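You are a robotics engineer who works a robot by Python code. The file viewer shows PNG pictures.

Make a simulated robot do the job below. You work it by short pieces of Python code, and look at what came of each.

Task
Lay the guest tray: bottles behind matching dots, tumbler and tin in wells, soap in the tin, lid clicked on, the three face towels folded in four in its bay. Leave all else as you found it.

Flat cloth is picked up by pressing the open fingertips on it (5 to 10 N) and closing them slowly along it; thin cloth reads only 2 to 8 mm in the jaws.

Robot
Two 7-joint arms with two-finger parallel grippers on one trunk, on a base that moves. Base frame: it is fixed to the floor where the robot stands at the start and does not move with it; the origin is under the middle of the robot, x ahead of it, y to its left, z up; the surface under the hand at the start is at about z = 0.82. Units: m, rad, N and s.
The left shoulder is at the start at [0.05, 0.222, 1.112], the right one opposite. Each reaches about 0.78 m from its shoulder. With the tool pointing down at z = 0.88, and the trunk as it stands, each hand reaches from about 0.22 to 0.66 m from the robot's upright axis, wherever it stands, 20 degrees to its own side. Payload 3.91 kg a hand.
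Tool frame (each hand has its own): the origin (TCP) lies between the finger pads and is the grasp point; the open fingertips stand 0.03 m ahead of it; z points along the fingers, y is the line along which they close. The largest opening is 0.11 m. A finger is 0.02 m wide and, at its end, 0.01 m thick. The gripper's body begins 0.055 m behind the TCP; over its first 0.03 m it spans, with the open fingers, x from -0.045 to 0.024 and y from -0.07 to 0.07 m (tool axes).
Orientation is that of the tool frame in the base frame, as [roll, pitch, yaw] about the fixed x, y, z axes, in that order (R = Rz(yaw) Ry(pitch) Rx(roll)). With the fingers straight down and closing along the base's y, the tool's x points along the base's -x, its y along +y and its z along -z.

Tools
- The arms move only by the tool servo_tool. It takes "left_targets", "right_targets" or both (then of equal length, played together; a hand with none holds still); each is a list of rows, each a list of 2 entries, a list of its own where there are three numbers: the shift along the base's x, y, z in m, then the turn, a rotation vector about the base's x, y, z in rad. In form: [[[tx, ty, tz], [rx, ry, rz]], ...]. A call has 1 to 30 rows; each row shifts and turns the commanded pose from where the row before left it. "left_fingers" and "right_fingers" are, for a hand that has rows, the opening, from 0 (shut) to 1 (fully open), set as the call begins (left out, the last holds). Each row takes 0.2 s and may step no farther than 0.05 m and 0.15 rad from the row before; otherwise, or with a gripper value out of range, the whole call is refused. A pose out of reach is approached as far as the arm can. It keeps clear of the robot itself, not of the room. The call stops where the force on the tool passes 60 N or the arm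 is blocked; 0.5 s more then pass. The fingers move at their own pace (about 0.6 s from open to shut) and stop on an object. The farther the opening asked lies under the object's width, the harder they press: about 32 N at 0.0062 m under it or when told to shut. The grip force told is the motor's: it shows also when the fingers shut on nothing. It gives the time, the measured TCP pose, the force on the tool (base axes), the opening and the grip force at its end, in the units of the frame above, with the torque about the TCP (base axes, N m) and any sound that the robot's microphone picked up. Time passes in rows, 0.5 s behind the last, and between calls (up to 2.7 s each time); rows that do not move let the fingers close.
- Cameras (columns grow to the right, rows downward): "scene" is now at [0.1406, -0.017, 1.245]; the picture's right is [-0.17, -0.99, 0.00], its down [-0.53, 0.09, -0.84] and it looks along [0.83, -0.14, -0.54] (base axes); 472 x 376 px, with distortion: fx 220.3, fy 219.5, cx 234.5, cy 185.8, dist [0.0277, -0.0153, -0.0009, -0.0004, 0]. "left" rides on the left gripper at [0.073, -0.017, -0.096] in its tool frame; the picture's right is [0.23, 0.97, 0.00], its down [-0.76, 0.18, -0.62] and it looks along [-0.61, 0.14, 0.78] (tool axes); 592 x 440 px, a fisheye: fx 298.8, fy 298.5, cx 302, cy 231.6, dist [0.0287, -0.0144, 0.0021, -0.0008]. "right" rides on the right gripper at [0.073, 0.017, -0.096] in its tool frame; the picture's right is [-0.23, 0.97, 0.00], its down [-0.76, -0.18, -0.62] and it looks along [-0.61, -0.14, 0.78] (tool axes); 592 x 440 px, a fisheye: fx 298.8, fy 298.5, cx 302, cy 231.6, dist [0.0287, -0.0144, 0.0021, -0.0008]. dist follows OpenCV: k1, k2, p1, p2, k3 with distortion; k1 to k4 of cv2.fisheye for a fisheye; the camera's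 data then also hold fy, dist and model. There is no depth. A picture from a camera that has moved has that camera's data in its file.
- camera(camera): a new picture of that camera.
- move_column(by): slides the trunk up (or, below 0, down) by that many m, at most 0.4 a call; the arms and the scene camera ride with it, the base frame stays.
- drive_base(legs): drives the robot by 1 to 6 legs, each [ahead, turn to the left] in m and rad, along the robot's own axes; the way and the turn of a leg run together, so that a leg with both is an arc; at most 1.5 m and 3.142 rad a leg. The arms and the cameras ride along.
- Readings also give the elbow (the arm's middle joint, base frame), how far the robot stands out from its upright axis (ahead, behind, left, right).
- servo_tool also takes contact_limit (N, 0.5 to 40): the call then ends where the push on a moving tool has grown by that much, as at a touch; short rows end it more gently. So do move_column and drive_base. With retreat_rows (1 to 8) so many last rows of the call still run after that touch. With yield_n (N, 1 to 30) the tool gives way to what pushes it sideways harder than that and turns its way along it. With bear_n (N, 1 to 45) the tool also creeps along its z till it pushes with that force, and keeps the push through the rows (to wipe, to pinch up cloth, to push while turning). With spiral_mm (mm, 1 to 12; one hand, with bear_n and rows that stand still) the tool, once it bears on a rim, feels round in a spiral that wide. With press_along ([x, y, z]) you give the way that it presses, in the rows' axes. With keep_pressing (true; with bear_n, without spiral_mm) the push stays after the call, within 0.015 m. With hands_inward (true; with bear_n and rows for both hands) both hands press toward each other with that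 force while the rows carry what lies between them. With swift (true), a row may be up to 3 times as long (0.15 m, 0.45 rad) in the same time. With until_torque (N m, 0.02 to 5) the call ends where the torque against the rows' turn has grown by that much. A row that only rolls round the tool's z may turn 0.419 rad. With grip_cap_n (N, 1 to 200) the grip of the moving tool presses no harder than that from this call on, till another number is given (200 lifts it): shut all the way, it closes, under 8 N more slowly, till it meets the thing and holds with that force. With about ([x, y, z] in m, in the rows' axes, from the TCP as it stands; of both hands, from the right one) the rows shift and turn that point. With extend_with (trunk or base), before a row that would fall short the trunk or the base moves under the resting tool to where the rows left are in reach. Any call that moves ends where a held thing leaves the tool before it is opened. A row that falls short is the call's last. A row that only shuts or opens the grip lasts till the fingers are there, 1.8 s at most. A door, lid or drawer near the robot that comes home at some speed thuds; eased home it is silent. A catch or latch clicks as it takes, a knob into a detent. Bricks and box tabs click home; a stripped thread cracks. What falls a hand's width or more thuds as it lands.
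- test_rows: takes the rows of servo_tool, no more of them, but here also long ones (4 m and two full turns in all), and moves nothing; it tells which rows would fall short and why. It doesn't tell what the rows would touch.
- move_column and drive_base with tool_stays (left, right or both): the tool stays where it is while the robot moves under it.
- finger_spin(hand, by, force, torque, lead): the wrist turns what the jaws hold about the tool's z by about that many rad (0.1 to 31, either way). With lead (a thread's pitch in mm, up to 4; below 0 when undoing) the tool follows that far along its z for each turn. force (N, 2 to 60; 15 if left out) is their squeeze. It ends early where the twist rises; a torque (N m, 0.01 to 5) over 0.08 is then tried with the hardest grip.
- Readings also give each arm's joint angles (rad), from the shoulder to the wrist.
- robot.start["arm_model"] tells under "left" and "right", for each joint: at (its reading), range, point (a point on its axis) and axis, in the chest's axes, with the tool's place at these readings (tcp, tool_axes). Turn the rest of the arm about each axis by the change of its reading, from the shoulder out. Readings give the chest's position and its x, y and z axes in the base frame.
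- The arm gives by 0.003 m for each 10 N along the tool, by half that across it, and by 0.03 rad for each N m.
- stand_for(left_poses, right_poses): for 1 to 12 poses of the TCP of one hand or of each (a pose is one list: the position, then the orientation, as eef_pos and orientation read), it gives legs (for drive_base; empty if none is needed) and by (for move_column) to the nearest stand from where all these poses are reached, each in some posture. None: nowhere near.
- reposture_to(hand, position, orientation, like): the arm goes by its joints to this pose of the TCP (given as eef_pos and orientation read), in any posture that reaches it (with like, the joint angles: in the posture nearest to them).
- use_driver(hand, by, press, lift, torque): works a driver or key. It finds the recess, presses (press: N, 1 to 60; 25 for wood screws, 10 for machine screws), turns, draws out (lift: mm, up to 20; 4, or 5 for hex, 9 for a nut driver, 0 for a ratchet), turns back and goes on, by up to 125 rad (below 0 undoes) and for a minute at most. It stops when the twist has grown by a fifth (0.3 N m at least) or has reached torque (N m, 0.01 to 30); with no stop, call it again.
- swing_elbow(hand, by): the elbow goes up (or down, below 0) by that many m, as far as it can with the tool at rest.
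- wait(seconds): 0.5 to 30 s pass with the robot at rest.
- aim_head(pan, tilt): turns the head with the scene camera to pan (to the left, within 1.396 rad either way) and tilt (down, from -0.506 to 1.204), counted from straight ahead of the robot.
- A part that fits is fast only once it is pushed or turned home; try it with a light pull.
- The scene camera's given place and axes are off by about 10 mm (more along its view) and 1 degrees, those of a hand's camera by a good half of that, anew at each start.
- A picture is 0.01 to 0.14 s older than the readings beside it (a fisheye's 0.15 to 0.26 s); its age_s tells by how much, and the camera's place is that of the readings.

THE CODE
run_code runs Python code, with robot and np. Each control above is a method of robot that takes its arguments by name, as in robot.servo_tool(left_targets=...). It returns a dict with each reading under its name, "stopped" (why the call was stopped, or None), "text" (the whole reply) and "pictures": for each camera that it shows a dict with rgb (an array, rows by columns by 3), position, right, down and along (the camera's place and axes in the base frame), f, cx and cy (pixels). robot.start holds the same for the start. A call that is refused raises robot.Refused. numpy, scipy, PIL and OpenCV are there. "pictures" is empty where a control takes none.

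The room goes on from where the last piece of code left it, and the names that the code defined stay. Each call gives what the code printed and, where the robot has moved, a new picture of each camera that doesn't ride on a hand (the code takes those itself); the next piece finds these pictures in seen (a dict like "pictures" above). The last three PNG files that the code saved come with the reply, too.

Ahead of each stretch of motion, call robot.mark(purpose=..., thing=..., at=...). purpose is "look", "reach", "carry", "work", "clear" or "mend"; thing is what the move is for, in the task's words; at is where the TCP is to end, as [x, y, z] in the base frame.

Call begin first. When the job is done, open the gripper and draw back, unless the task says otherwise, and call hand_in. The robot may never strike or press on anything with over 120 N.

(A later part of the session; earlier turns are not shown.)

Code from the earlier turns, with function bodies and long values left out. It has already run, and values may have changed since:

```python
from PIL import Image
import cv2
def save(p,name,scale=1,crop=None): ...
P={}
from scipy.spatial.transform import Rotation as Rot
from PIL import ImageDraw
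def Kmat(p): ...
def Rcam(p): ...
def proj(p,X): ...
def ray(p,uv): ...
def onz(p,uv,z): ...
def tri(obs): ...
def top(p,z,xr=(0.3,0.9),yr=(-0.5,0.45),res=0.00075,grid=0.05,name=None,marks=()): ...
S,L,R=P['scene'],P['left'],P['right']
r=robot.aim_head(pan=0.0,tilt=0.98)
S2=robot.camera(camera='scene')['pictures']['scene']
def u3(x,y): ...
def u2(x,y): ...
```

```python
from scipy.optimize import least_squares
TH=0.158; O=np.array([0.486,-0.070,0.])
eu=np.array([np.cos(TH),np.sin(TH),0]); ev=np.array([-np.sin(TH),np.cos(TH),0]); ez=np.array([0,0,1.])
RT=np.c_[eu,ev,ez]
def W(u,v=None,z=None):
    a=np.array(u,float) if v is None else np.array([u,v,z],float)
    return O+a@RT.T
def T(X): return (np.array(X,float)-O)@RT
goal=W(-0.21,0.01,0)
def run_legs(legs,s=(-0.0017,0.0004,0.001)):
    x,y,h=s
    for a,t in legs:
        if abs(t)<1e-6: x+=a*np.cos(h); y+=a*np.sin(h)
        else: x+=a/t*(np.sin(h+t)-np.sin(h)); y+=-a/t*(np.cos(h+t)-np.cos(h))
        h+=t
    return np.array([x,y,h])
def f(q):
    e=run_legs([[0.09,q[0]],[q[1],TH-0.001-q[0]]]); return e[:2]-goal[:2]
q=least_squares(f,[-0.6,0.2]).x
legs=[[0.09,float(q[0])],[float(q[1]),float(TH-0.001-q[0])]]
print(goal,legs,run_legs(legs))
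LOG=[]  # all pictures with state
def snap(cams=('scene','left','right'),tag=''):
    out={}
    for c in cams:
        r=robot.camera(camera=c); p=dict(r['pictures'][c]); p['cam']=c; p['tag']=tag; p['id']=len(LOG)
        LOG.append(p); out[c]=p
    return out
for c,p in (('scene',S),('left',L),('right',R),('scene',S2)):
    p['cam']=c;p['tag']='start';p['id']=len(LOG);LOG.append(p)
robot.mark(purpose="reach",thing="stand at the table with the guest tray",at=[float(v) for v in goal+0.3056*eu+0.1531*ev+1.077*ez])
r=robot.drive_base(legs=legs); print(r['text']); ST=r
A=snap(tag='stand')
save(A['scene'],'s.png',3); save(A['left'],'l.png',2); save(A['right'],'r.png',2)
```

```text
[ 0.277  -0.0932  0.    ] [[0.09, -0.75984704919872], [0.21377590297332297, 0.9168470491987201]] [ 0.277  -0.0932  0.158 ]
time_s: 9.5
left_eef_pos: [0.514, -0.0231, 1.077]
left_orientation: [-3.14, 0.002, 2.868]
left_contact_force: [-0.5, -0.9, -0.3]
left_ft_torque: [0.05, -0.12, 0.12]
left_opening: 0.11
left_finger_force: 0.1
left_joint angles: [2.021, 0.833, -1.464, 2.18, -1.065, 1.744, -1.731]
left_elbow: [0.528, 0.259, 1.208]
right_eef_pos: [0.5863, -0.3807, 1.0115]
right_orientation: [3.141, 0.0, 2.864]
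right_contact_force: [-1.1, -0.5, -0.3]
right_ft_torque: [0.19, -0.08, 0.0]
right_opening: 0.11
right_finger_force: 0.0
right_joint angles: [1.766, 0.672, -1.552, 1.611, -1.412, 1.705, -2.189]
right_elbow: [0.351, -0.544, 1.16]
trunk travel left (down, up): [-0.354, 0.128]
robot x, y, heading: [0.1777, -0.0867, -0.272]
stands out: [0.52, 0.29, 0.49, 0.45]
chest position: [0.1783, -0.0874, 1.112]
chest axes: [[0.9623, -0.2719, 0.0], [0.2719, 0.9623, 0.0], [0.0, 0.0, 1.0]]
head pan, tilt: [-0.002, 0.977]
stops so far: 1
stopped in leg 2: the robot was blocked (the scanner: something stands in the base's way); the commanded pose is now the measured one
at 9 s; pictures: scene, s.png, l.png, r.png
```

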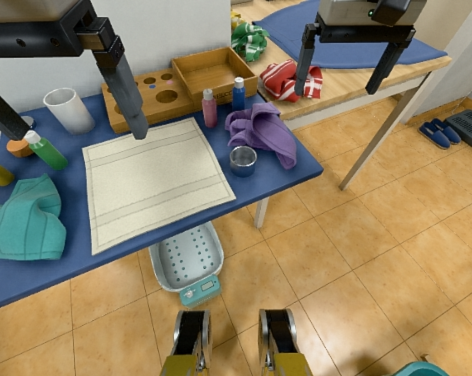

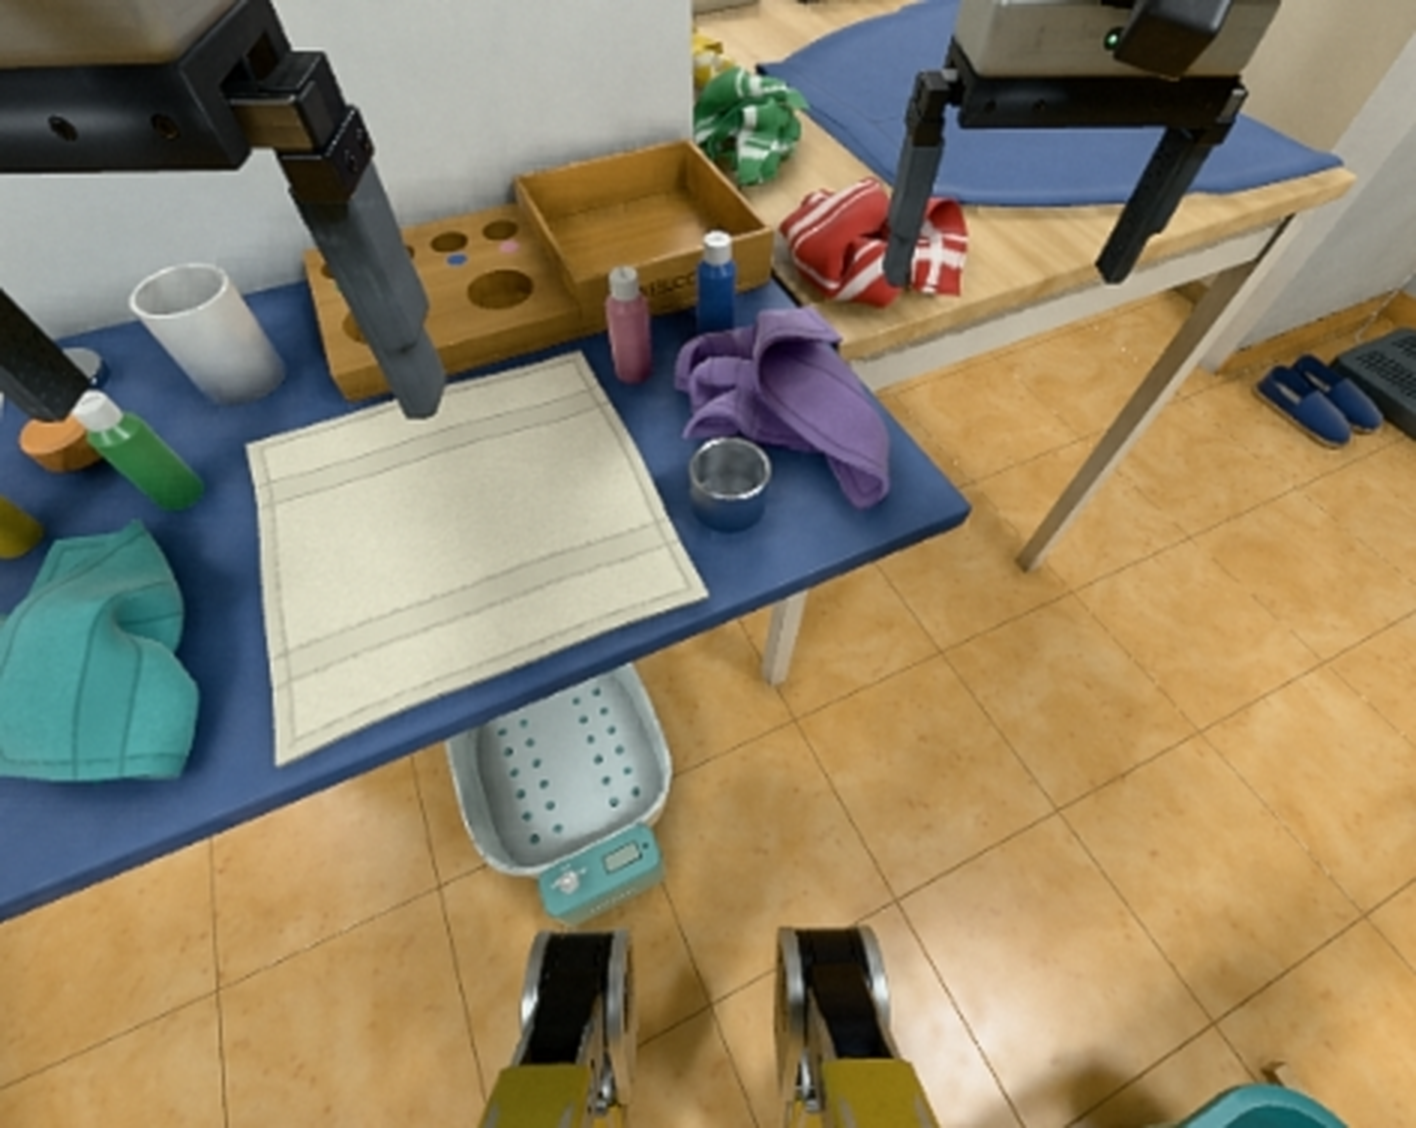

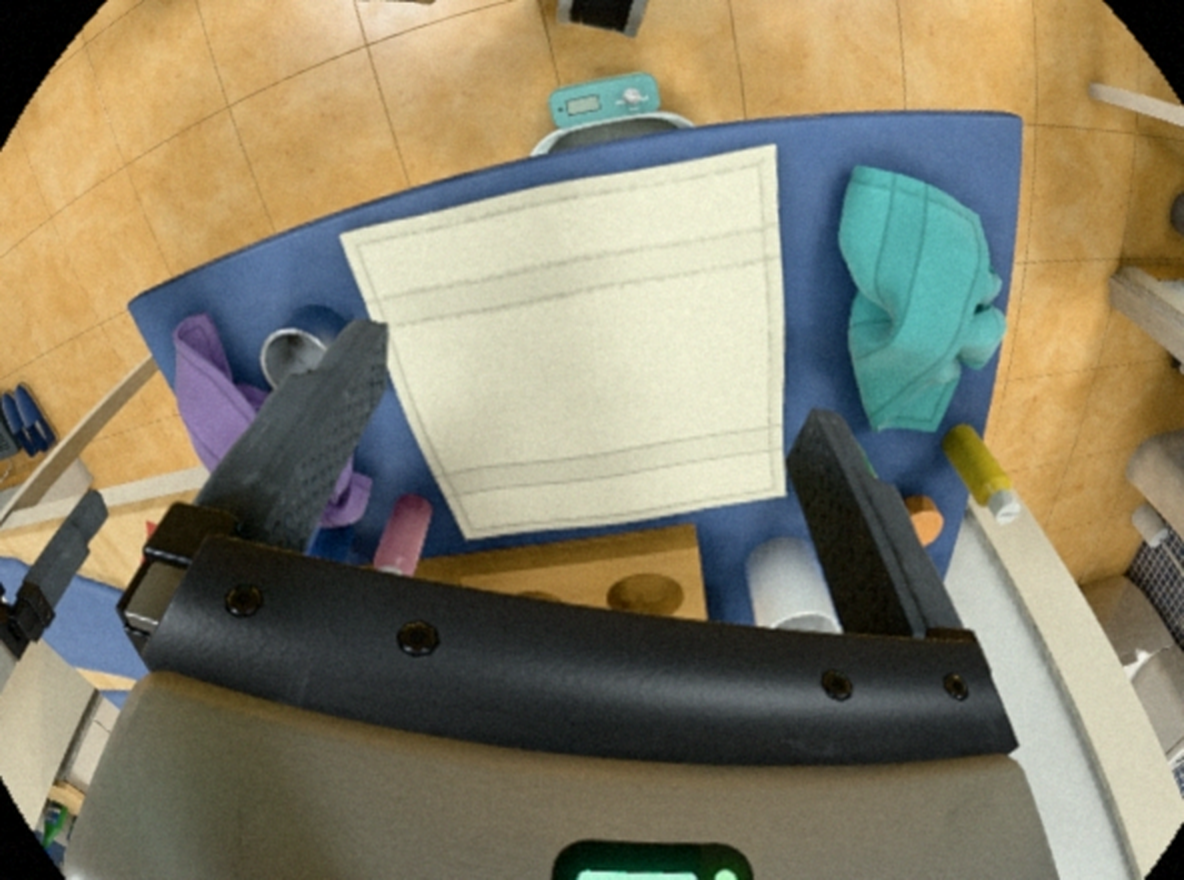

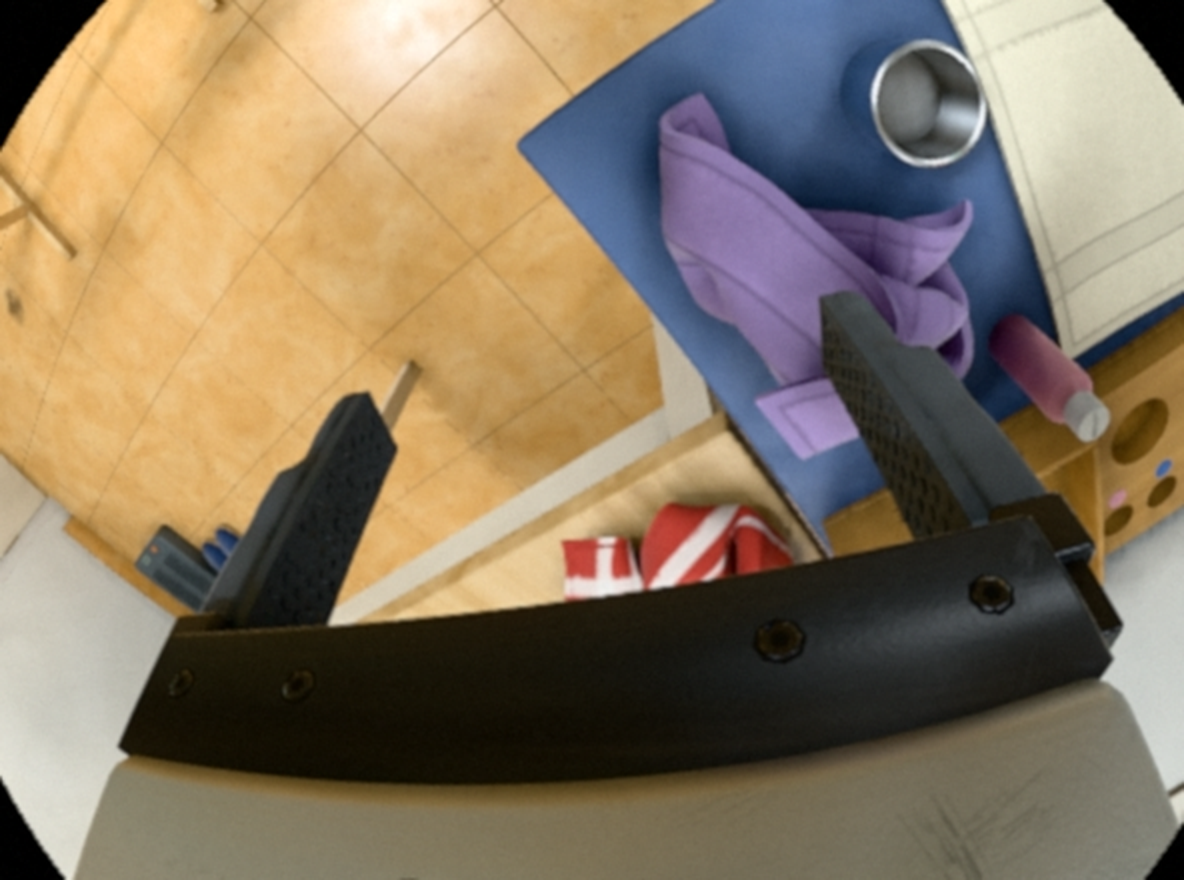

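```python
S3,L3,R3=A['scene'],A['left'],A['right']
print(tri([(S2,u3(687,731)),(L,u2(505,201)),(R,u2(736,94)),(S3,u3(568,882)),(L3,u2(632,96))]))
print(tri([(S2,u3(735,724)),(L,u2(461,198)),(R,u2(684,109)),(S3,u3(621,857)),(L3,u2(583,104))]))
print(onz(S3,[u3(570,922),u3(660,882)],0.0),onz(S3,[u3(570,922),u3(660,882)],0.02))
for z in (0.1,0.2,0.3,0.4): print(z,onz(S3,[u3(1165,1125),u3(1240,1085),u3(1345,1125)],z)[:,:2].round(3).tolist(),onz(S2,[u3(1095,1125),u3(1125,1100),u3(1290,1070),u3(1400,1125)],z)[:,:2].round(3).tolist())
save(S3,'s.png',5,crop=(130,250,472,376))
save(S2,'s2.png',5,crop=(130,230,472,376))
```

```text
(array([0.4973, 0.0257, 0.1483]), [array([ 0.5, -1.4]), array([ 1.1, -2.8]), array([-0.5,  1.2]), array([ 0.5, -2.4]), array([ 2. , -2.7])])
(array([ 0.5095, -0.0542,  0.139 ]), [array([ 0.5, -0.8]), array([ 0.6, -2.4]), array([0.3, 1.4]), array([ 0.5, -2. ]), array([ 1.8, -2.3])])
[[ 0.4576  0.0565  0.    ]
 [ 0.4742 -0.0952  0.    ]] [[ 0.4549  0.0536  0.02  ]
 [ 0.4712 -0.0956  0.02  ]]
0.1 [[0.011, -0.649], [0.018, -0.769], [-0.057, -0.872]] [[-0.007, -0.496], [0.017, -0.543], [0.046, -0.773], [-0.016, -0.892]]
0.2 [[0.037, -0.601], [0.043, -0.71], [-0.025, -0.804]] [[0.004, -0.452], [0.027, -0.494], [0.053, -0.703], [-0.004, -0.811]]
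0.3 [[0.062, -0.553], [0.068, -0.652], [0.006, -0.736]] [[0.015, -0.407], [0.036, -0.445], [0.059, -0.633], [0.008, -0.731]]
0.4 [[0.088, -0.506], [0.093, -0.593], [0.038, -0.668]] [[0.027, -0.362], [0.045, -0.396], [0.066, -0.564], [0.02, -0.65]]
at 9 s; pictures: s.png, s2.png
```

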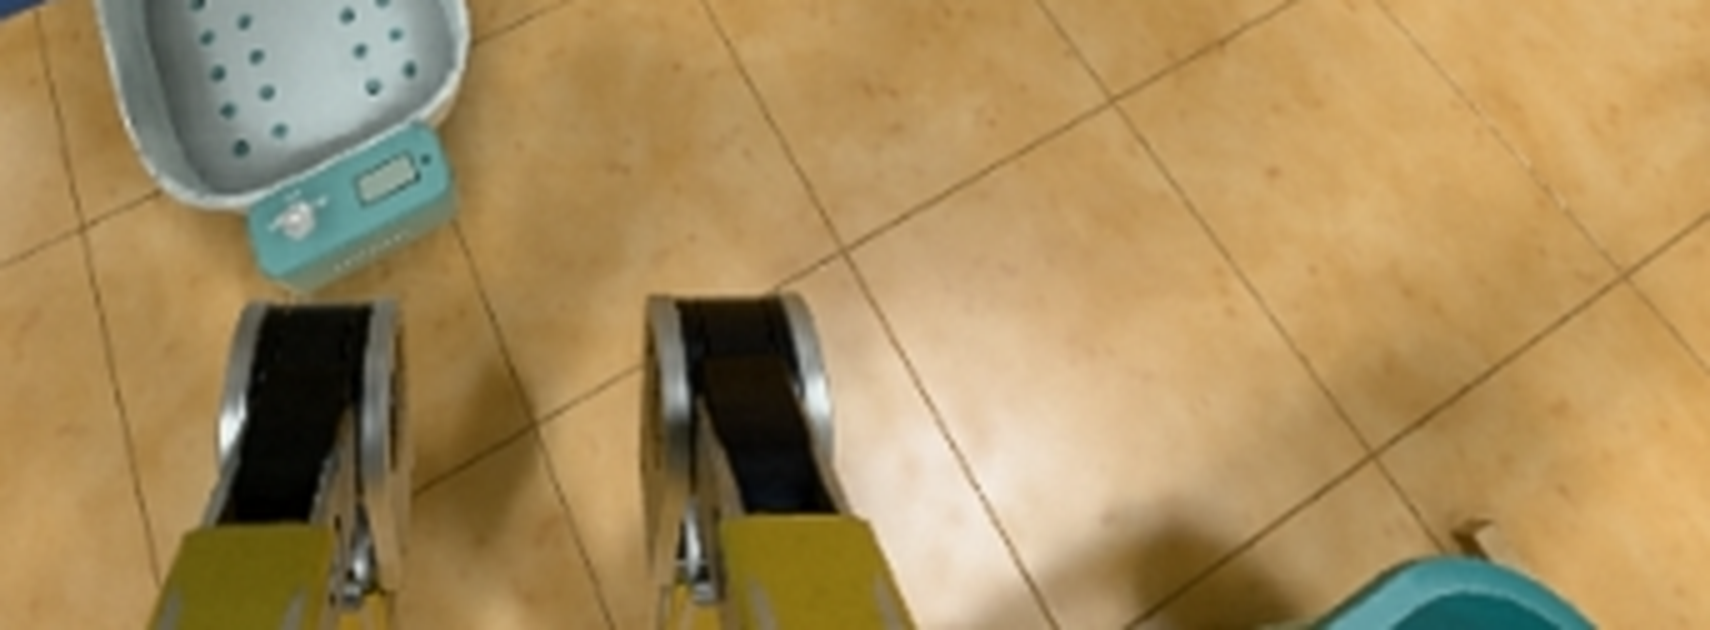

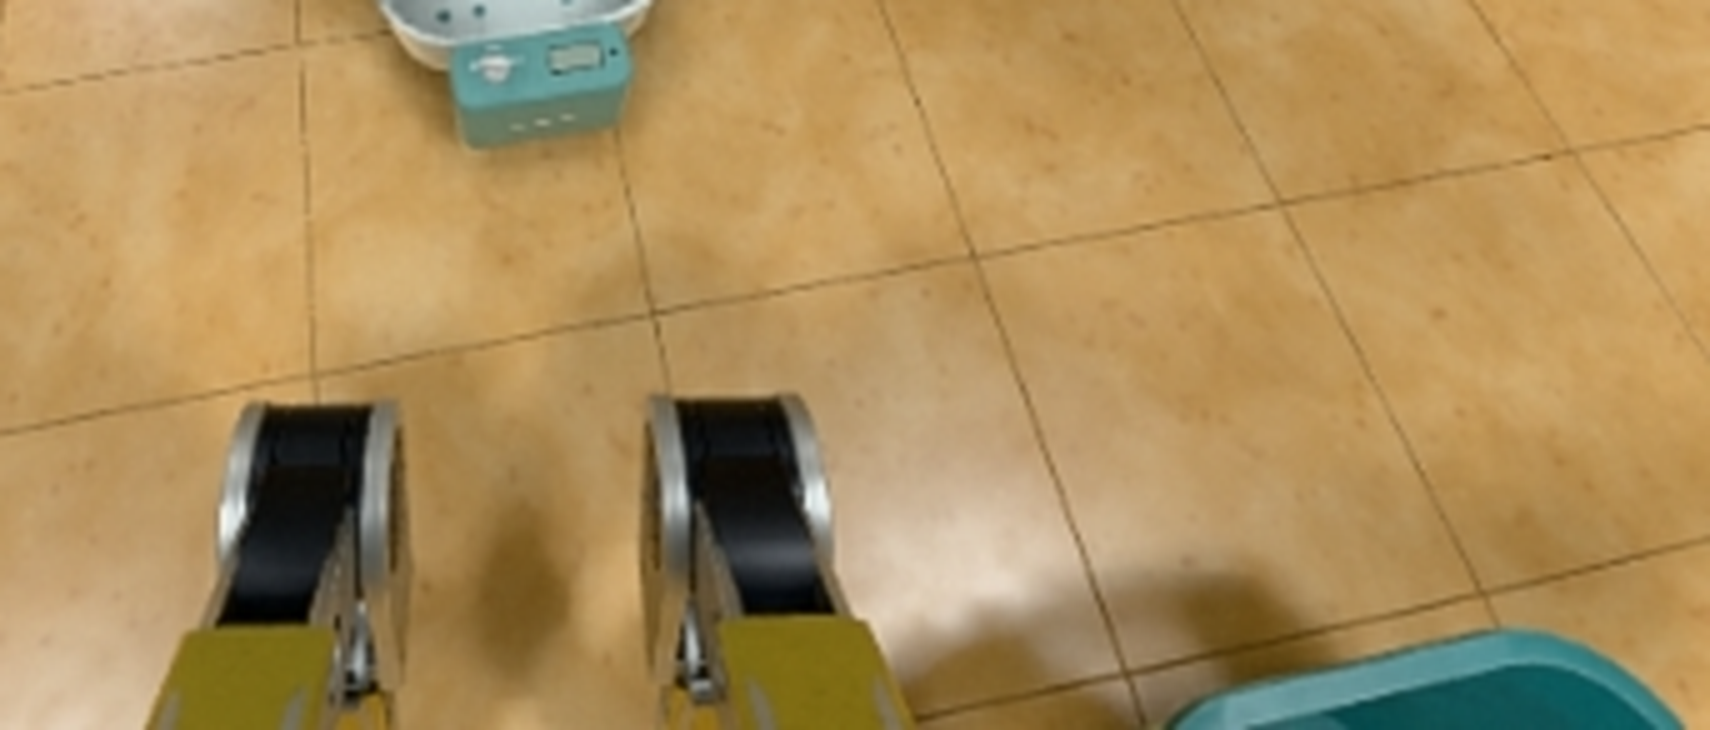

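```python
robot.mark(purpose="reach",thing="stand at the table with the guest tray",at=[0.505,0.12,1.077])
r=robot.drive_base(legs=[[0.0,0.43],[0.055,0.0]]); print(r['text']); ST=r
A=snap(tag='stand2')
save(A['scene'],'s.png',3); save(A['left'],'l.png',2); save(A['right'],'r.png',2)
```

```text
time_s: 12.9
left_eef_pos: [0.4555, 0.1131, 1.0771]
left_orientation: [-3.14, 0.002, -2.979]
left_contact_force: [-0.2, -1.2, 0.6]
left_ft_torque: [0.06, -0.24, 0.0]
left_opening: 0.11
left_finger_force: 0.1
left_joint angles: [2.021, 0.833, -1.464, 2.18, -1.065, 1.744, -1.731]
left_elbow: [0.3491, 0.375, 1.207]
right_eef_pos: [0.6722, -0.1809, 1.0114]
right_orientation: [-3.142, 0.0, -2.983]
right_contact_force: [-1.1, -1.8, -1.4]
right_ft_torque: [0.29, 0.17, 0.0]
right_opening: 0.11
right_finger_force: 0.1
right_joint angles: [1.765, 0.672, -1.55, 1.611, -1.414, 1.705, -2.189]
right_elbow: [0.528, -0.428, 1.16]
trunk travel left (down, up): [-0.354, 0.128]
robot x, y, heading: [0.179, -0.0868, 0.158]
stands out: [0.52, 0.29, 0.49, 0.45]
chest position: [0.1784, -0.0874, 1.112]
chest axes: [[0.987, 0.1606, 0.0], [-0.1606, 0.987, 0.0], [0.0, 0.0, 1.0]]
head pan, tilt: [-0.002, 0.977]
stops so far: 2
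stopped in leg 2: the robot was blocked (the scanner: something stands in the base's way); the commanded pose is now the measured one
at 13 s; pictures: scene, s.png, l.png, r.png
```

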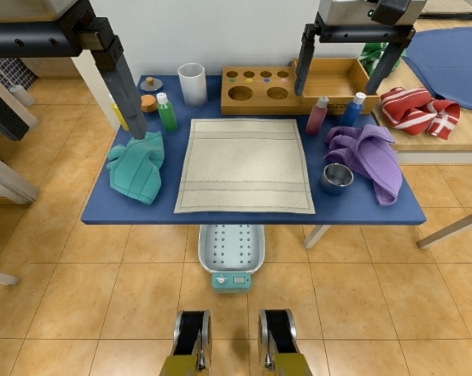

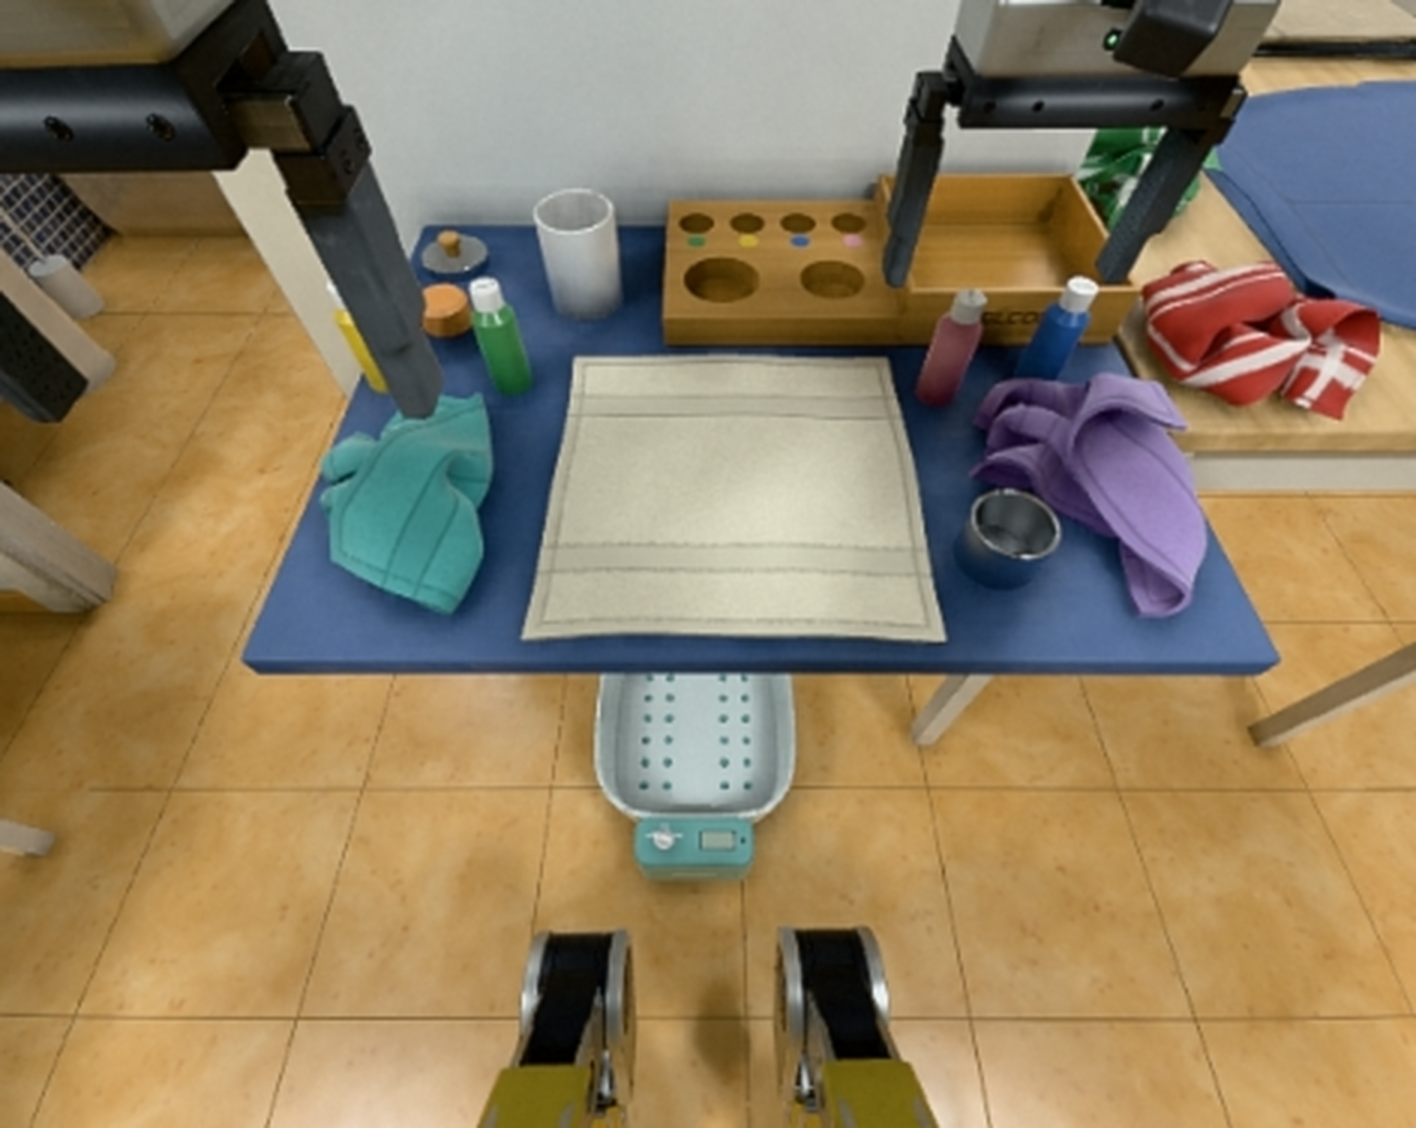

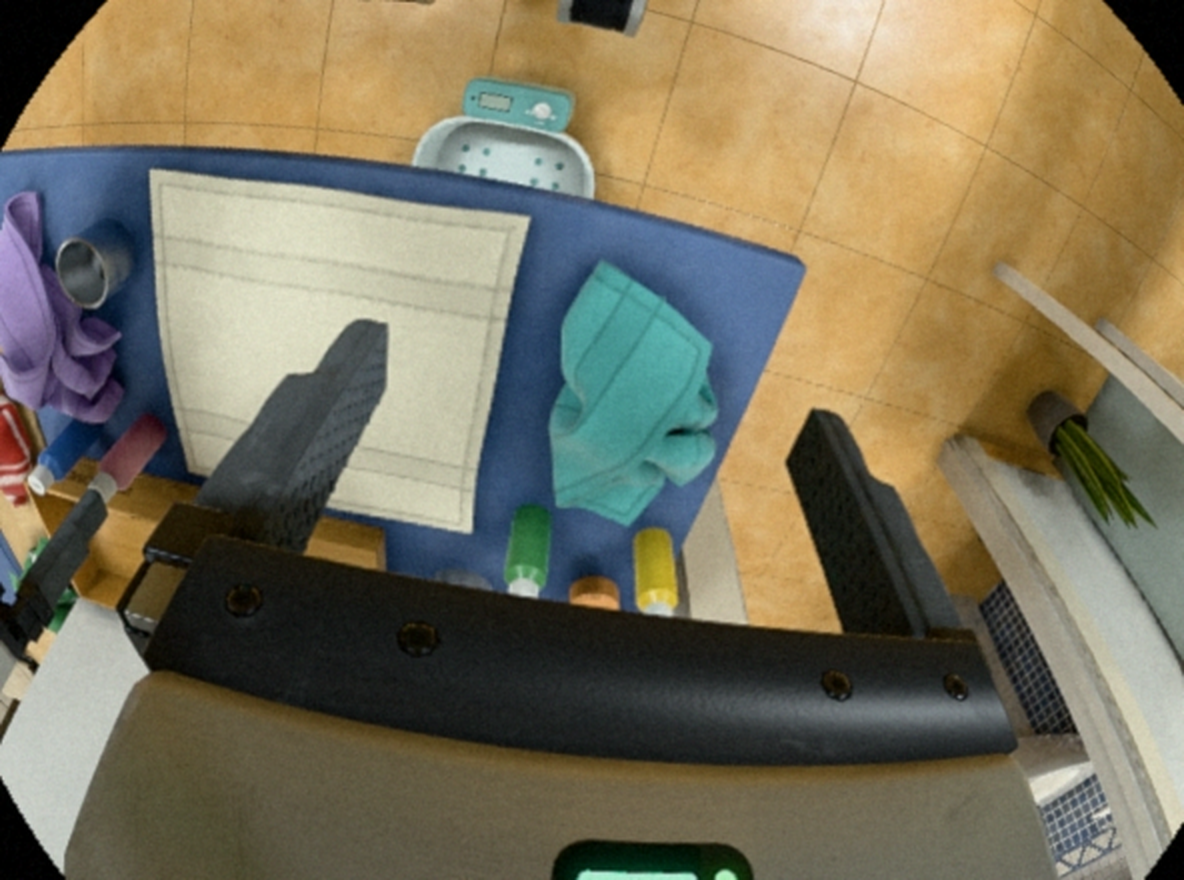

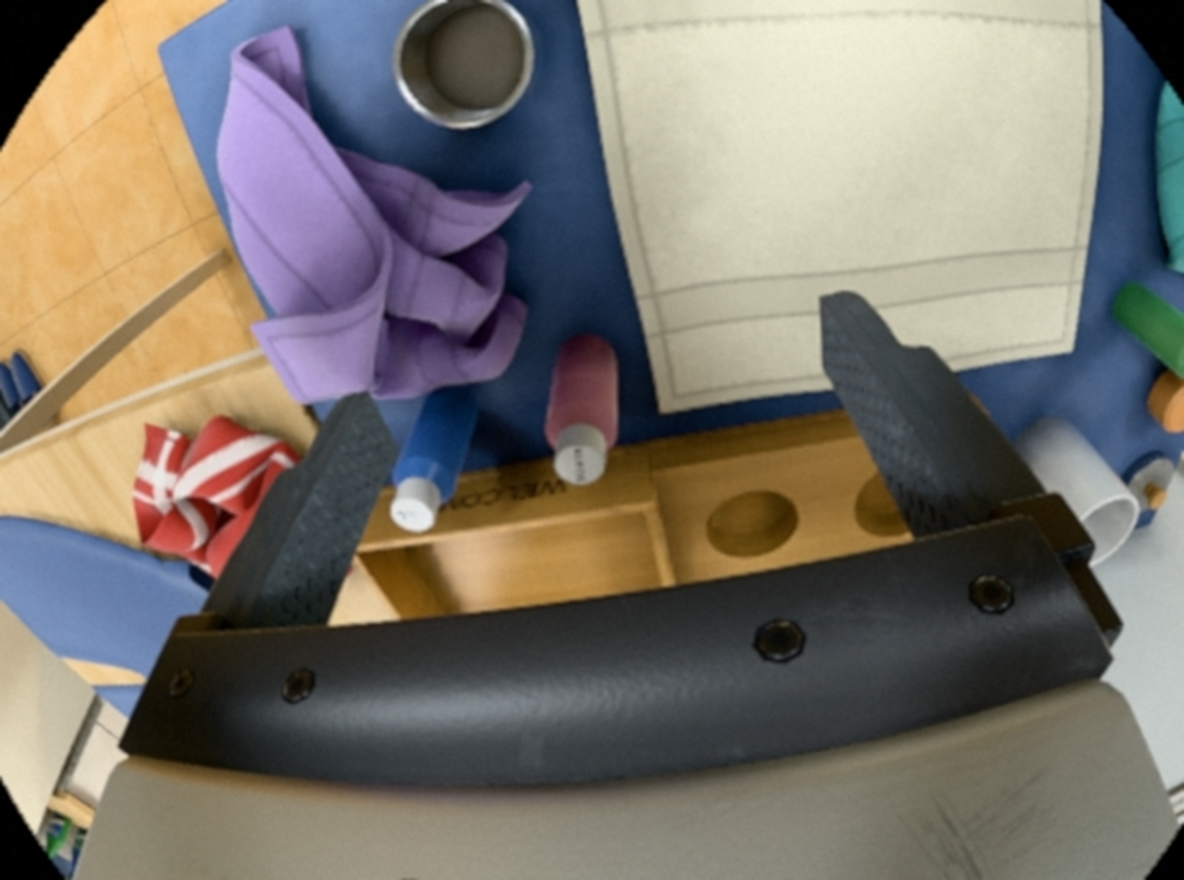

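```python
S4,L4,R4=A['scene'],A['left'],A['right']
def topT(p,z,ur=(-0.05,0.55),vr=(-0.38,0.38),res=0.0006,grid=0.05,name=None,marks=(),lines=()):
    us=np.arange(ur[1],ur[0],-res); vs=np.arange(vr[1],vr[0],-res)
    Ug,Vg=np.meshgrid(us,vs,indexing='ij')
    uv=proj(p,W(np.c_[Ug.ravel(),Vg.ravel(),np.full(Ug.size,z)])).reshape(len(us),len(vs),2).astype(np.float32)
    im=cv2.remap(p['rgb'],uv[...,0],uv[...,1],cv2.INTER_CUBIC)
    I=Image.fromarray(im); D=ImageDraw.Draw(I,'RGBA')
    if grid:
        for x in np.arange(np.ceil(ur[0]/grid)*grid,ur[1],grid):
            r=(ur[1]-x)/res; D.line([(0,r),(I.width,r)],fill=(255,255,255,60)); D.text((2,r-11),'%.2f'%x,fill=(255,0,0,255))
        for y in np.arange(np.ceil(vr[0]/grid)*grid,vr[1],grid):
            c=(vr[1]-y)/res; D.line([(c,0),(c,I.height)],fill=(255,255,255,60)); D.text((c+2,2),'%.2f'%y,fill=(255,0,0,255))
    for m in marks:
        r=(ur[1]-m[0])/res; c=(vr[1]-m[1])/res
        rad=(m[2]/res if len(m)>2 else 3)
        D.ellipse([c-rad,r-rad,c+rad,r+rad],outline=(255,0,0,255))
    for ln in lines:
        D.line([((vr[1]-m[1])/res,(ur[1]-m[0])/res) for m in ln],fill=(255,0,0,200))
    if name: I.save(name)
    return I
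topT(S4,0.82,name='t.png')
topT(S4,0.0,ur=(-0.5,0.7),vr=(-1.0,1.0),res=0.0016,grid=0.1,name='t2.png')
topT(S4,0.853,ur=(0.28,0.53),vr=(-0.38,0.12),res=0.0004,name='t3.png')
```

```text
at 13 s; pictures: t.png, t2.png, t3.png
```

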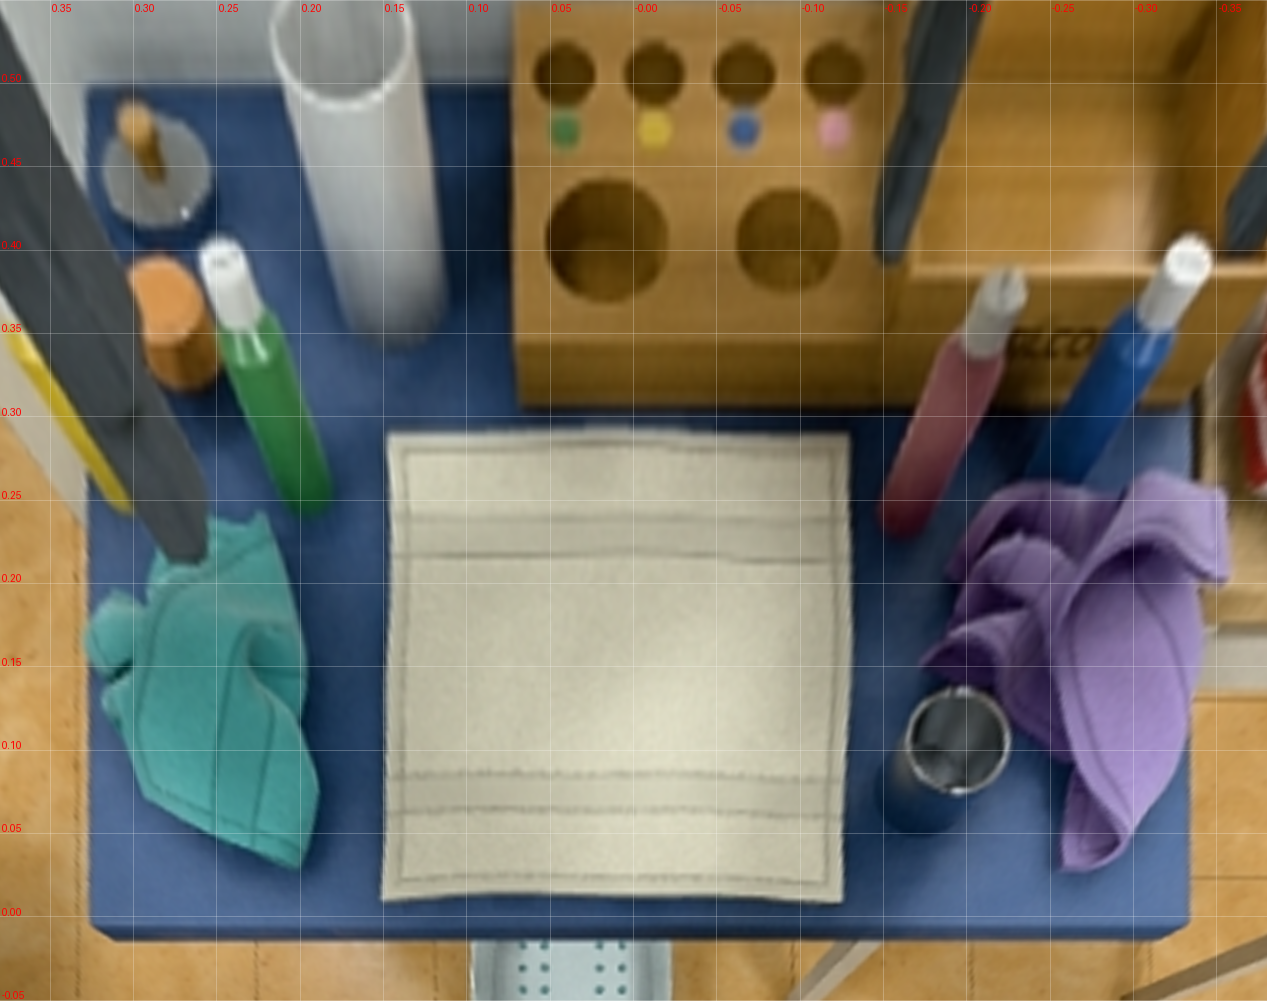

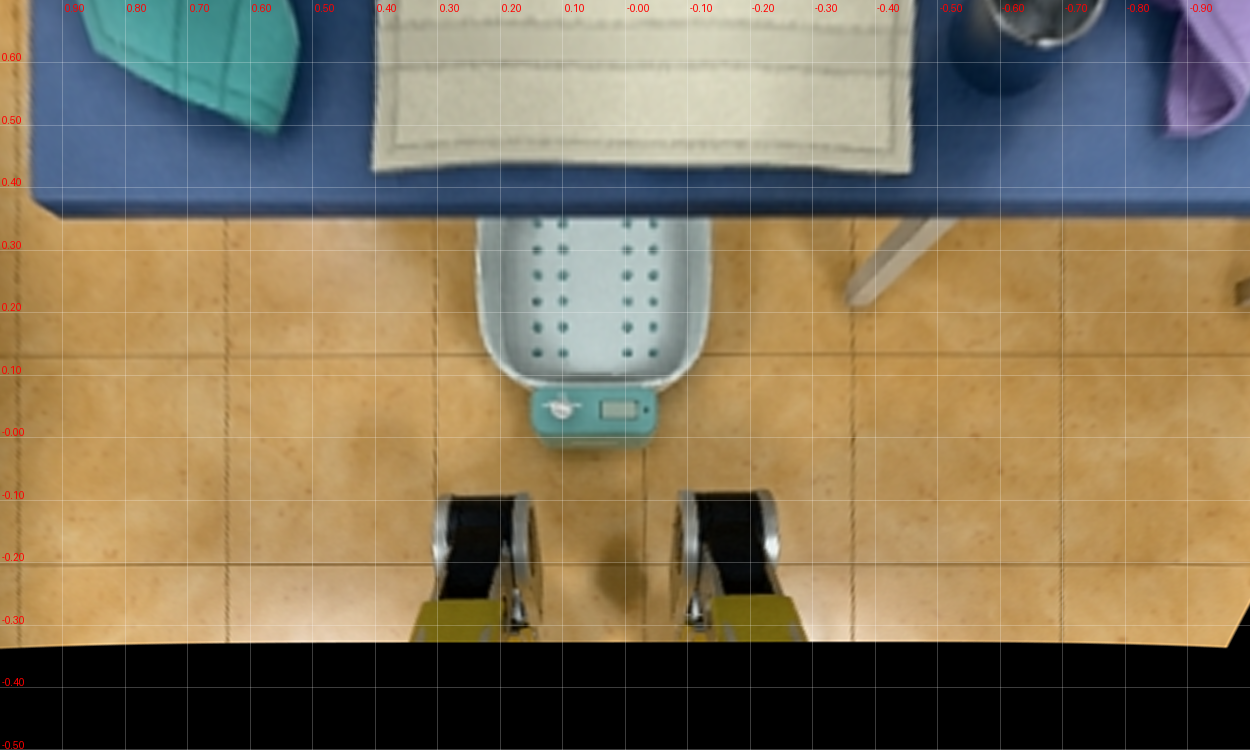

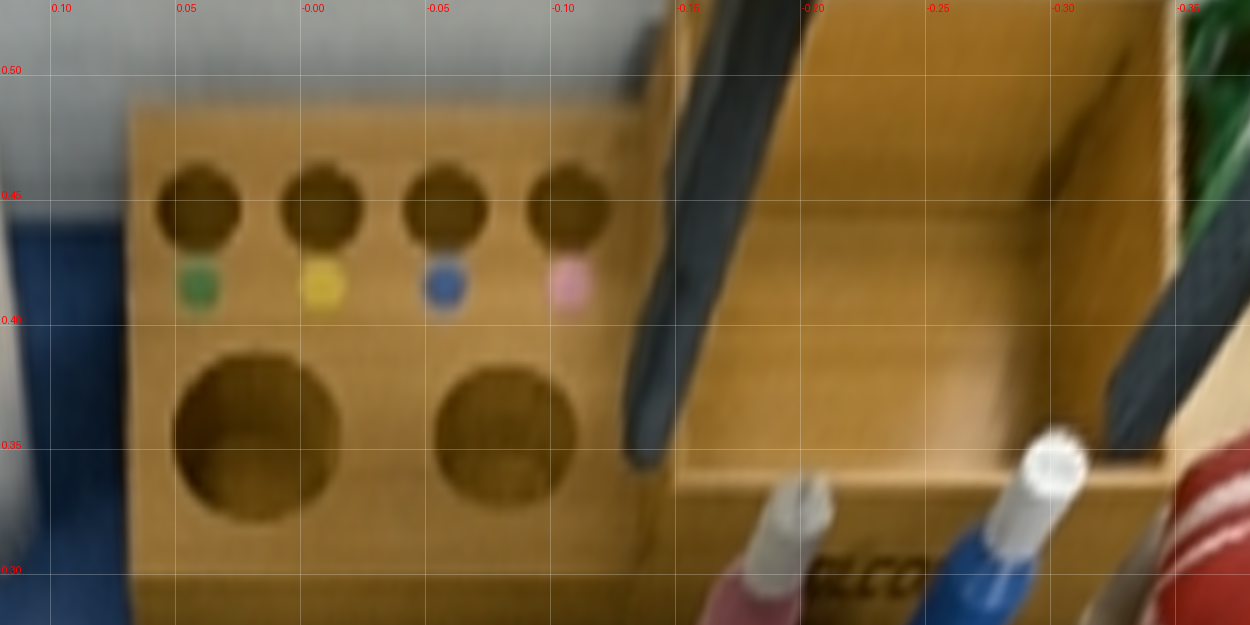

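```python
from scipy.ndimage import map_coordinates, gaussian_filter
PAR={}
for c in ('scene','left','right'):
    for i in range(6): PAR[f'{c}{i}']=0.
PRI={}
for c,(a,b) in dict(scene=(0.008,0.012),left=(0.004,0.008),right=(0.004,0.008)).items():
    for i in range(3): PRI[f'{c}{i}']=(0,a); PRI[f'{c}{i+3}']=(0,b)
def cc(p,Q=None):
    Q=Q or PAR; c=p['cam']; d=np.array([Q[f'{c}{i}'] for i in range(6)])
    R0=Rcam(p); R1=Rot.from_rotvec(d[3:]).as_matrix().T@R0
    pos=np.array(p['position'])+d[:3]@R0
    k='st_'+p.get('stand','')
    if k+'x' in Q:
        Rz=Rot.from_euler('z',Q[k+'a']).as_matrix(); c0=np.array([0.4,-0.05,0])
        pos=c0+Rz@(pos-c0)+np.array([Q[k+'x'],Q[k+'y'],0]); R1=R1@Rz.T
    q=dict(p); q.update(position=pos,right=R1[0],down=R1[1],along=R1[2]); return q
PAR.update(th=0.,uf=-0.003,vl=0.329,vr=-0.334,zt=0.82,ub=0.497,tu=0.131,tv=-0.03,ts=0.3335,
  yth=0.,yu=0.304,yv=0.068,yz=0.853,yub=0.49,wu=0.4465,wv=0.041,ws=0.0493,wr=0.0168,du=0.4155,dr=0.009,
  bu=0.355,bv=0.018,br=0.034,cu=0.355,cv=-0.082,cr=0.0285,zb=0.875,bvl=-0.138,bvr=-0.335)
def rz(P,a,c=(0.25,0)):
    P=np.array(P,float); s,k=np.sin(a),np.cos(a); x=P[:,0]-c[0]; y=P[:,1]-c[1]
    return np.c_[c[0]+k*x-s*y,c[1]+s*x+k*y,P[:,2]]
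def seg(a,b,n): return np.linspace(np.array(a,float),np.array(b,float),n)
def circ(u,v,z,r,n=24,a0=0,a1=2*np.pi):
    a=np.linspace(a0,a1,n,endpoint=(a1-a0<6.28)); return np.c_[u+r*np.cos(a),v+r*np.sin(a),np.full(n,z)]
CUR={}
def add(name,fn,kind='edge',w=1.,only=None,skip=()): CUR[name]=dict(fn=fn,kind=kind,w=w,only=only,skip=skip)
add('tabL',lambda Q,c:rz(seg((0.0,Q['vl'],Q['zt']),(0.12,Q['vl'],Q['zt']),10),Q['th']))
add('tabR',lambda Q,c:rz(seg((0.0,Q['vr'],Q['zt']),(0.11,Q['vr'],Q['zt']),10),Q['th']))
add('tabF',lambda Q,c:rz(seg((Q['uf'],-0.32,Q['zt']),(Q['uf'],0.32,Q['zt']),30),Q['th']),kind='lum')
for i in range(-2,2):
    add(f'fu{i}',lambda Q,c,i=i:rz(seg((Q['tu']+i*Q['ts'],-1.1,0),(Q['tu']+i*Q['ts'],0.9,0),50),Q['th']),kind='ridge',w=0.7)
for i in range(-4,4):
    add(f'fv{i}',lambda Q,c,i=i:rz(seg((-0.5,Q['tv']+i*Q['ts'],0),(0.35,Q['tv']+i*Q['ts'],0),24),Q['th']),kind='ridge',w=0.7)
YC=(0.4,-0.03)
for i in range(4):
    add(f'well{i}',lambda Q,c,i=i:rz(circ(Q['wu'],Q['wv']-i*Q['ws'],Q['yz'],Q['wr'],16),Q['yth'],YC))
    add(f'dot{i}',lambda Q,c,i=i:rz(circ(Q['du'],Q['wv']-i*Q['ws'],Q['yz'],Q['dr'],10),Q['yth'],YC),w=0.7)
add('wellB',lambda Q,c:rz(circ(Q['bu'],Q['bv'],Q['yz'],Q['br'],28),Q['yth'],YC))
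add('wellC',lambda Q,c:rz(circ(Q['cu'],Q['cv'],Q['yz'],Q['cr'],28),Q['yth'],YC))
add('trayL',lambda Q,c:rz(seg((0.31,Q['yv'],Q['yz']),(0.43,Q['yv'],Q['yz']),10),Q['yth'],YC))
add('trayF',lambda Q,c:rz(seg((Q['yu'],0.06,Q['yz']),(Q['yu'],-0.12,Q['yz']),14),Q['yth'],YC),kind='lum',w=0.6)
def handmask(p):
    m=np.ones(p['rgb'].shape[:2],np.uint8)
    if p['cam']=='scene': return m
    g=gaussian_filter(p['rgb'].astype(float),(1.5,1.5,0))
    if p['cam']=='left': poly=[(0,440),(50,330),(55,290),(85,245),(250,282),(490,308),(515,370),(545,440)]
    else: poly=[(30,440),(55,370),(85,303),(300,290),(530,240),(570,310),(592,400),(592,440)]
    cv2.fillPoly(m,[np.array(poly,np.int32)],0)
    yy,xx=np.mgrid[:440,:592]; m[np.hypot(xx-302,yy-231.6)>335]=0
    return m
def greymask(p):
    g=gaussian_filter(p['rgb'].astype(float),(1,1,0)); mx=g.max(2); mn=g.min(2)
    m=((mx-mn)<0.24*mx+4)&(mx<115)
    m=cv2.morphologyEx(m.astype(np.uint8),cv2.MORPH_OPEN,np.ones((5,5),np.uint8))
    return cv2.dilate(m,np.ones((7,7),np.uint8))
def measure(p,names,rng=3.0,Q=None):
    Q=Q or PAR; q=cc(p,Q); out=[]
    if 'fl' not in p:
        p['fl']=gaussian_filter(p['rgb'].astype(float),(0.6,0.6,0)); p['mask']=handmask(p)*(1-greymask(p))
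    im=p['fl']; H,Wd=im.shape[:2]; cpos=T(q['position'])
    s=np.arange(-rng-2,rng+2.01,0.25)
    for n in names:
        c=CUR[n]
        if (c['only'] is not None and p['id'] not in c['only']) or p['id'] in c['skip']: continue
        X=W(c['fn'](Q,cpos)); uv=proj(q,X); fr=(X-q['position'])@q['along']/np.linalg.norm(X-q['position'],axis=1)
        tg=np.gradient(uv,axis=0); tg/=np.linalg.norm(tg,axis=1)[:,None]+1e-9; nr=np.c_[-tg[:,1],tg[:,0]]
        for i in range(len(uv)):
            x,y=uv[i]
            if fr[i]<0.35 or not(6<x<Wd-7 and 6<y<H-7) or not p['mask'][int(y),int(x)]: continue
            pr=0
            for t in (-1,0,1):
                pts=uv[i]+s[:,None]*nr[i]+t*tg[i]*(1.5 if c['kind']=='ridge' else 0.6)
                pr=pr+np.stack([map_coordinates(im[...,k],[pts[:,1],pts[:,0]],order=1,mode='nearest') for k in range(3)],1)/3
            if c['kind']=='ridge':
                m=pr.mean(0)
                if not(m[0]>m[1]>m[2] and m[0]-m[2]>40 and pr.std(0).max()<14): continue
                l=pr.mean(1); g=np.zeros(len(s)); g[7:-7]=np.minimum(l[:-14],l[14:])*0.5+(l[:-14]+l[14:])/4-l[7:-7]; thr=4
            elif c['kind']=='bright':
                l=pr.mean(1); g=np.zeros(len(s)); g[7:-7]=-((l[:-14]+l[14:])/2-l[7:-7]); thr=6
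            else:
                g=np.zeros(len(s)); d=pr[6:]-pr[:-6]; g[3:-3]=np.linalg.norm(d,axis=1); thr=8
                if c['kind']=='lum':
                    pass
            ok=np.abs(s)<=rng; gg=np.where(ok,g,0)
            pk=[j for j in range(1,len(s)-1) if ok[j] and g[j]>=g[j-1] and g[j]>g[j+1] and g[j]>thr and g[j]>(0.25 if c['kind']=='lum' else 0.6)*gg.max()]
            if not pk: continue
            j=min(pk,key=lambda j:abs(s[j]))
            a,b=max(j-2,0),min(j+2,len(s)-1)
            den=g[a]-2*g[j]+g[b]; off=0.5*(g[a]-g[b])/den*0.5 if den<-1e-6 else 0
            out.append((n,i,uv[i]+(s[j]+np.clip(off,-.5,.5))*nr[i],nr[i]))
    return out
PTS=[] # (pic id, fn(Q)->table xyz, uv, weight)
def fit(ids,names,free,rng=3.0,iters=2,verbose=True,pts=True):
    for it in range(iters):
        M={}
        for k in ids:
            m=measure(LOG[k],names,rng); d={}
            for n,i,uv,nr in m: d.setdefault(n,[]).append((i,*uv,*nr))
            M[k]={n:np.array(v) for n,v in d.items()}
        def res(x,split=False):
            Q=dict(PAR); Q.update(zip(free,x)); rr=[]; sp={}
            for k in ids:
                if not M[k]: continue
                q=cc(LOG[k],Q); cp=T(q['position'])
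                X=np.concatenate([CUR[n]['fn'](Q,cp)[a[:,0].astype(int)] for n,a in M[k].items()])
                a=np.concatenate(list(M[k].values())); w=np.concatenate([np.full(len(a_),CUR[n]['w']) for n,a_ in M[k].items()])
                e=((proj(q,W(X))-a[:,1:3])*a[:,3:5]).sum(1); rr.append(e*w); sp[k]=e
            if pts:
                for k,fn,uv,w in PTS:
                    if k in ids: rr.append(w*(proj(cc(LOG[k],Q),W(np.array(fn(Q))))[0]-uv))
            if split: return sp
            rr.append(np.array([(Q[n]-PRI[n][0])/PRI[n][1]*0.6 for n in free if n in PRI]))
            return np.concatenate(rr)
        x0=np.array([PAR[n] for n in free])
        so=least_squares(res,x0,loss='cauchy',f_scale=max(0.4,rng/5),x_scale=0.001,max_nfev=25)
        PAR.update(zip(free,so.x))
    sp=res(so.x,True)
    sd=np.sqrt(np.diag(np.linalg.pinv(so.jac.T@so.jac)))*0.5
    if verbose:
        print({k:(len(e),round(float(np.median(abs(e))),2)) for k,e in sp.items()})
        print(' '.join(f'{n}={PAR[n]:.4f}({s*1000:.1f})' for n,s in zip(free,sd)))
def overlay(p,names,name,scale=3,crop=None,pts=()):
    q=cc(p); cp=T(q['position']); crop=crop or (0,0,p['rgb'].shape[1],p['rgb'].shape[0])
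    I=Image.fromarray(p['rgb']).crop(crop); I=I.resize((int(I.width*scale),int(I.height*scale)),Image.BICUBIC); D=ImageDraw.Draw(I)
    L_=[W(CUR[n]['fn'](PAR,cp)) for n in names]+[W(np.atleast_2d(x)) for x in pts]
    for X in L_:
        X=X[(X-q['position'])@q['along']>0.02]
        if len(X)==0: continue
        for x,y in (proj(q,X)-crop[:2]+0.5)*scale: D.ellipse([x-1.2,y-1.2,x+1.2,y+1.2],fill=(255,0,0))
    if name: I.save(name)
    return I
print([(p['id'],p['cam'],p['tag']) for p in LOG])
for p in LOG: p['stand']={'start':'0','stand':'1','stand2':'2'}[p['tag']]
FL=[n for n in CUR if n[0]=='f']; CAMS=[f'{c}{i}' for c in('scene','left','right') for i in range(6)]
ids=list(range(10))
fit(ids,FL,[f'{c}{i}' for c in('scene','left','right') for i in (3,4,5)]+['th','tu','tv','ts'],rng=6,iters=2)
fit(ids,FL,CAMS+['th','tu','tv','ts'],rng=2,iters=2)
overlay(LOG[8],list(CUR),'l.png',2); overlay(LOG[9],list(CUR),'r.png',2); overlay(LOG[7],list(CUR),'s.png',3)
```

```text
[(0, 'scene', 'start'), (1, 'left', 'start'), (2, 'right', 'start'), (3, 'scene', 'start'), (4, 'scene', 'stand'), (5, 'left', 'stand'), (6, 'right', 'stand'), (7, 'scene', 'stand2'), (8, 'left', 'stand2'), (9, 'right', 'stand2')]
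{0: (108, 0.2), 1: (200, 0.53), 2: (138, 0.17), 3: (243, 0.41), 4: (180, 0.3), 5: (85, 0.6), 6: (92, 0.11), 7: (169, 0.36), 8: (133, 0.52), 9: (14, 0.14)}
scene3=0.0027(0.6) scene4=0.0083(0.7) scene5=0.0113(0.8) left3=0.0094(0.7) left4=-0.0006(0.8) left5=0.0044(0.8) right3=-0.0018(0.7) right4=-0.0022(0.9) right5=-0.0026(0.9) th=-0.0135(0.9) tu=0.1349(0.8) tv=-0.0366(0.8) ts=0.3329(0.1)
{0: (111, 0.1), 1: (214, 0.13), 2: (137, 0.12), 3: (250, 0.1), 4: (183, 0.08), 5: (94, 0.1), 6: (95, 0.1), 7: (173, 0.09), 8: (137, 0.11), 9: (15, 0.11)}
scene0=0.0019(1.4) scene1=-0.0089(1.9) scene2=0.0092(1.4) scene3=-0.0037(1.4) scene4=0.0069(0.9) scene5=0.0112(0.9) left0=0.0033(1.6) left1=-0.0020(2.3) left2=-0.0098(1.6) left3=0.0013(1.8) left4=-0.0013(0.9) left5=0.0023(0.9) right0=0.0049(2.2) right1=0.0008(2.2) right2=0.0003(1.6) right3=-0.0038(2.1) right4=-0.0035(1.4) right5=-0.0046(1.2) th=-0.0127(1.0) tu=0.1386(1.1) tv=-0.0362(1.2) ts=0.3331(0.3)
at 13 s; pictures: l.png, r.png, s.png
```

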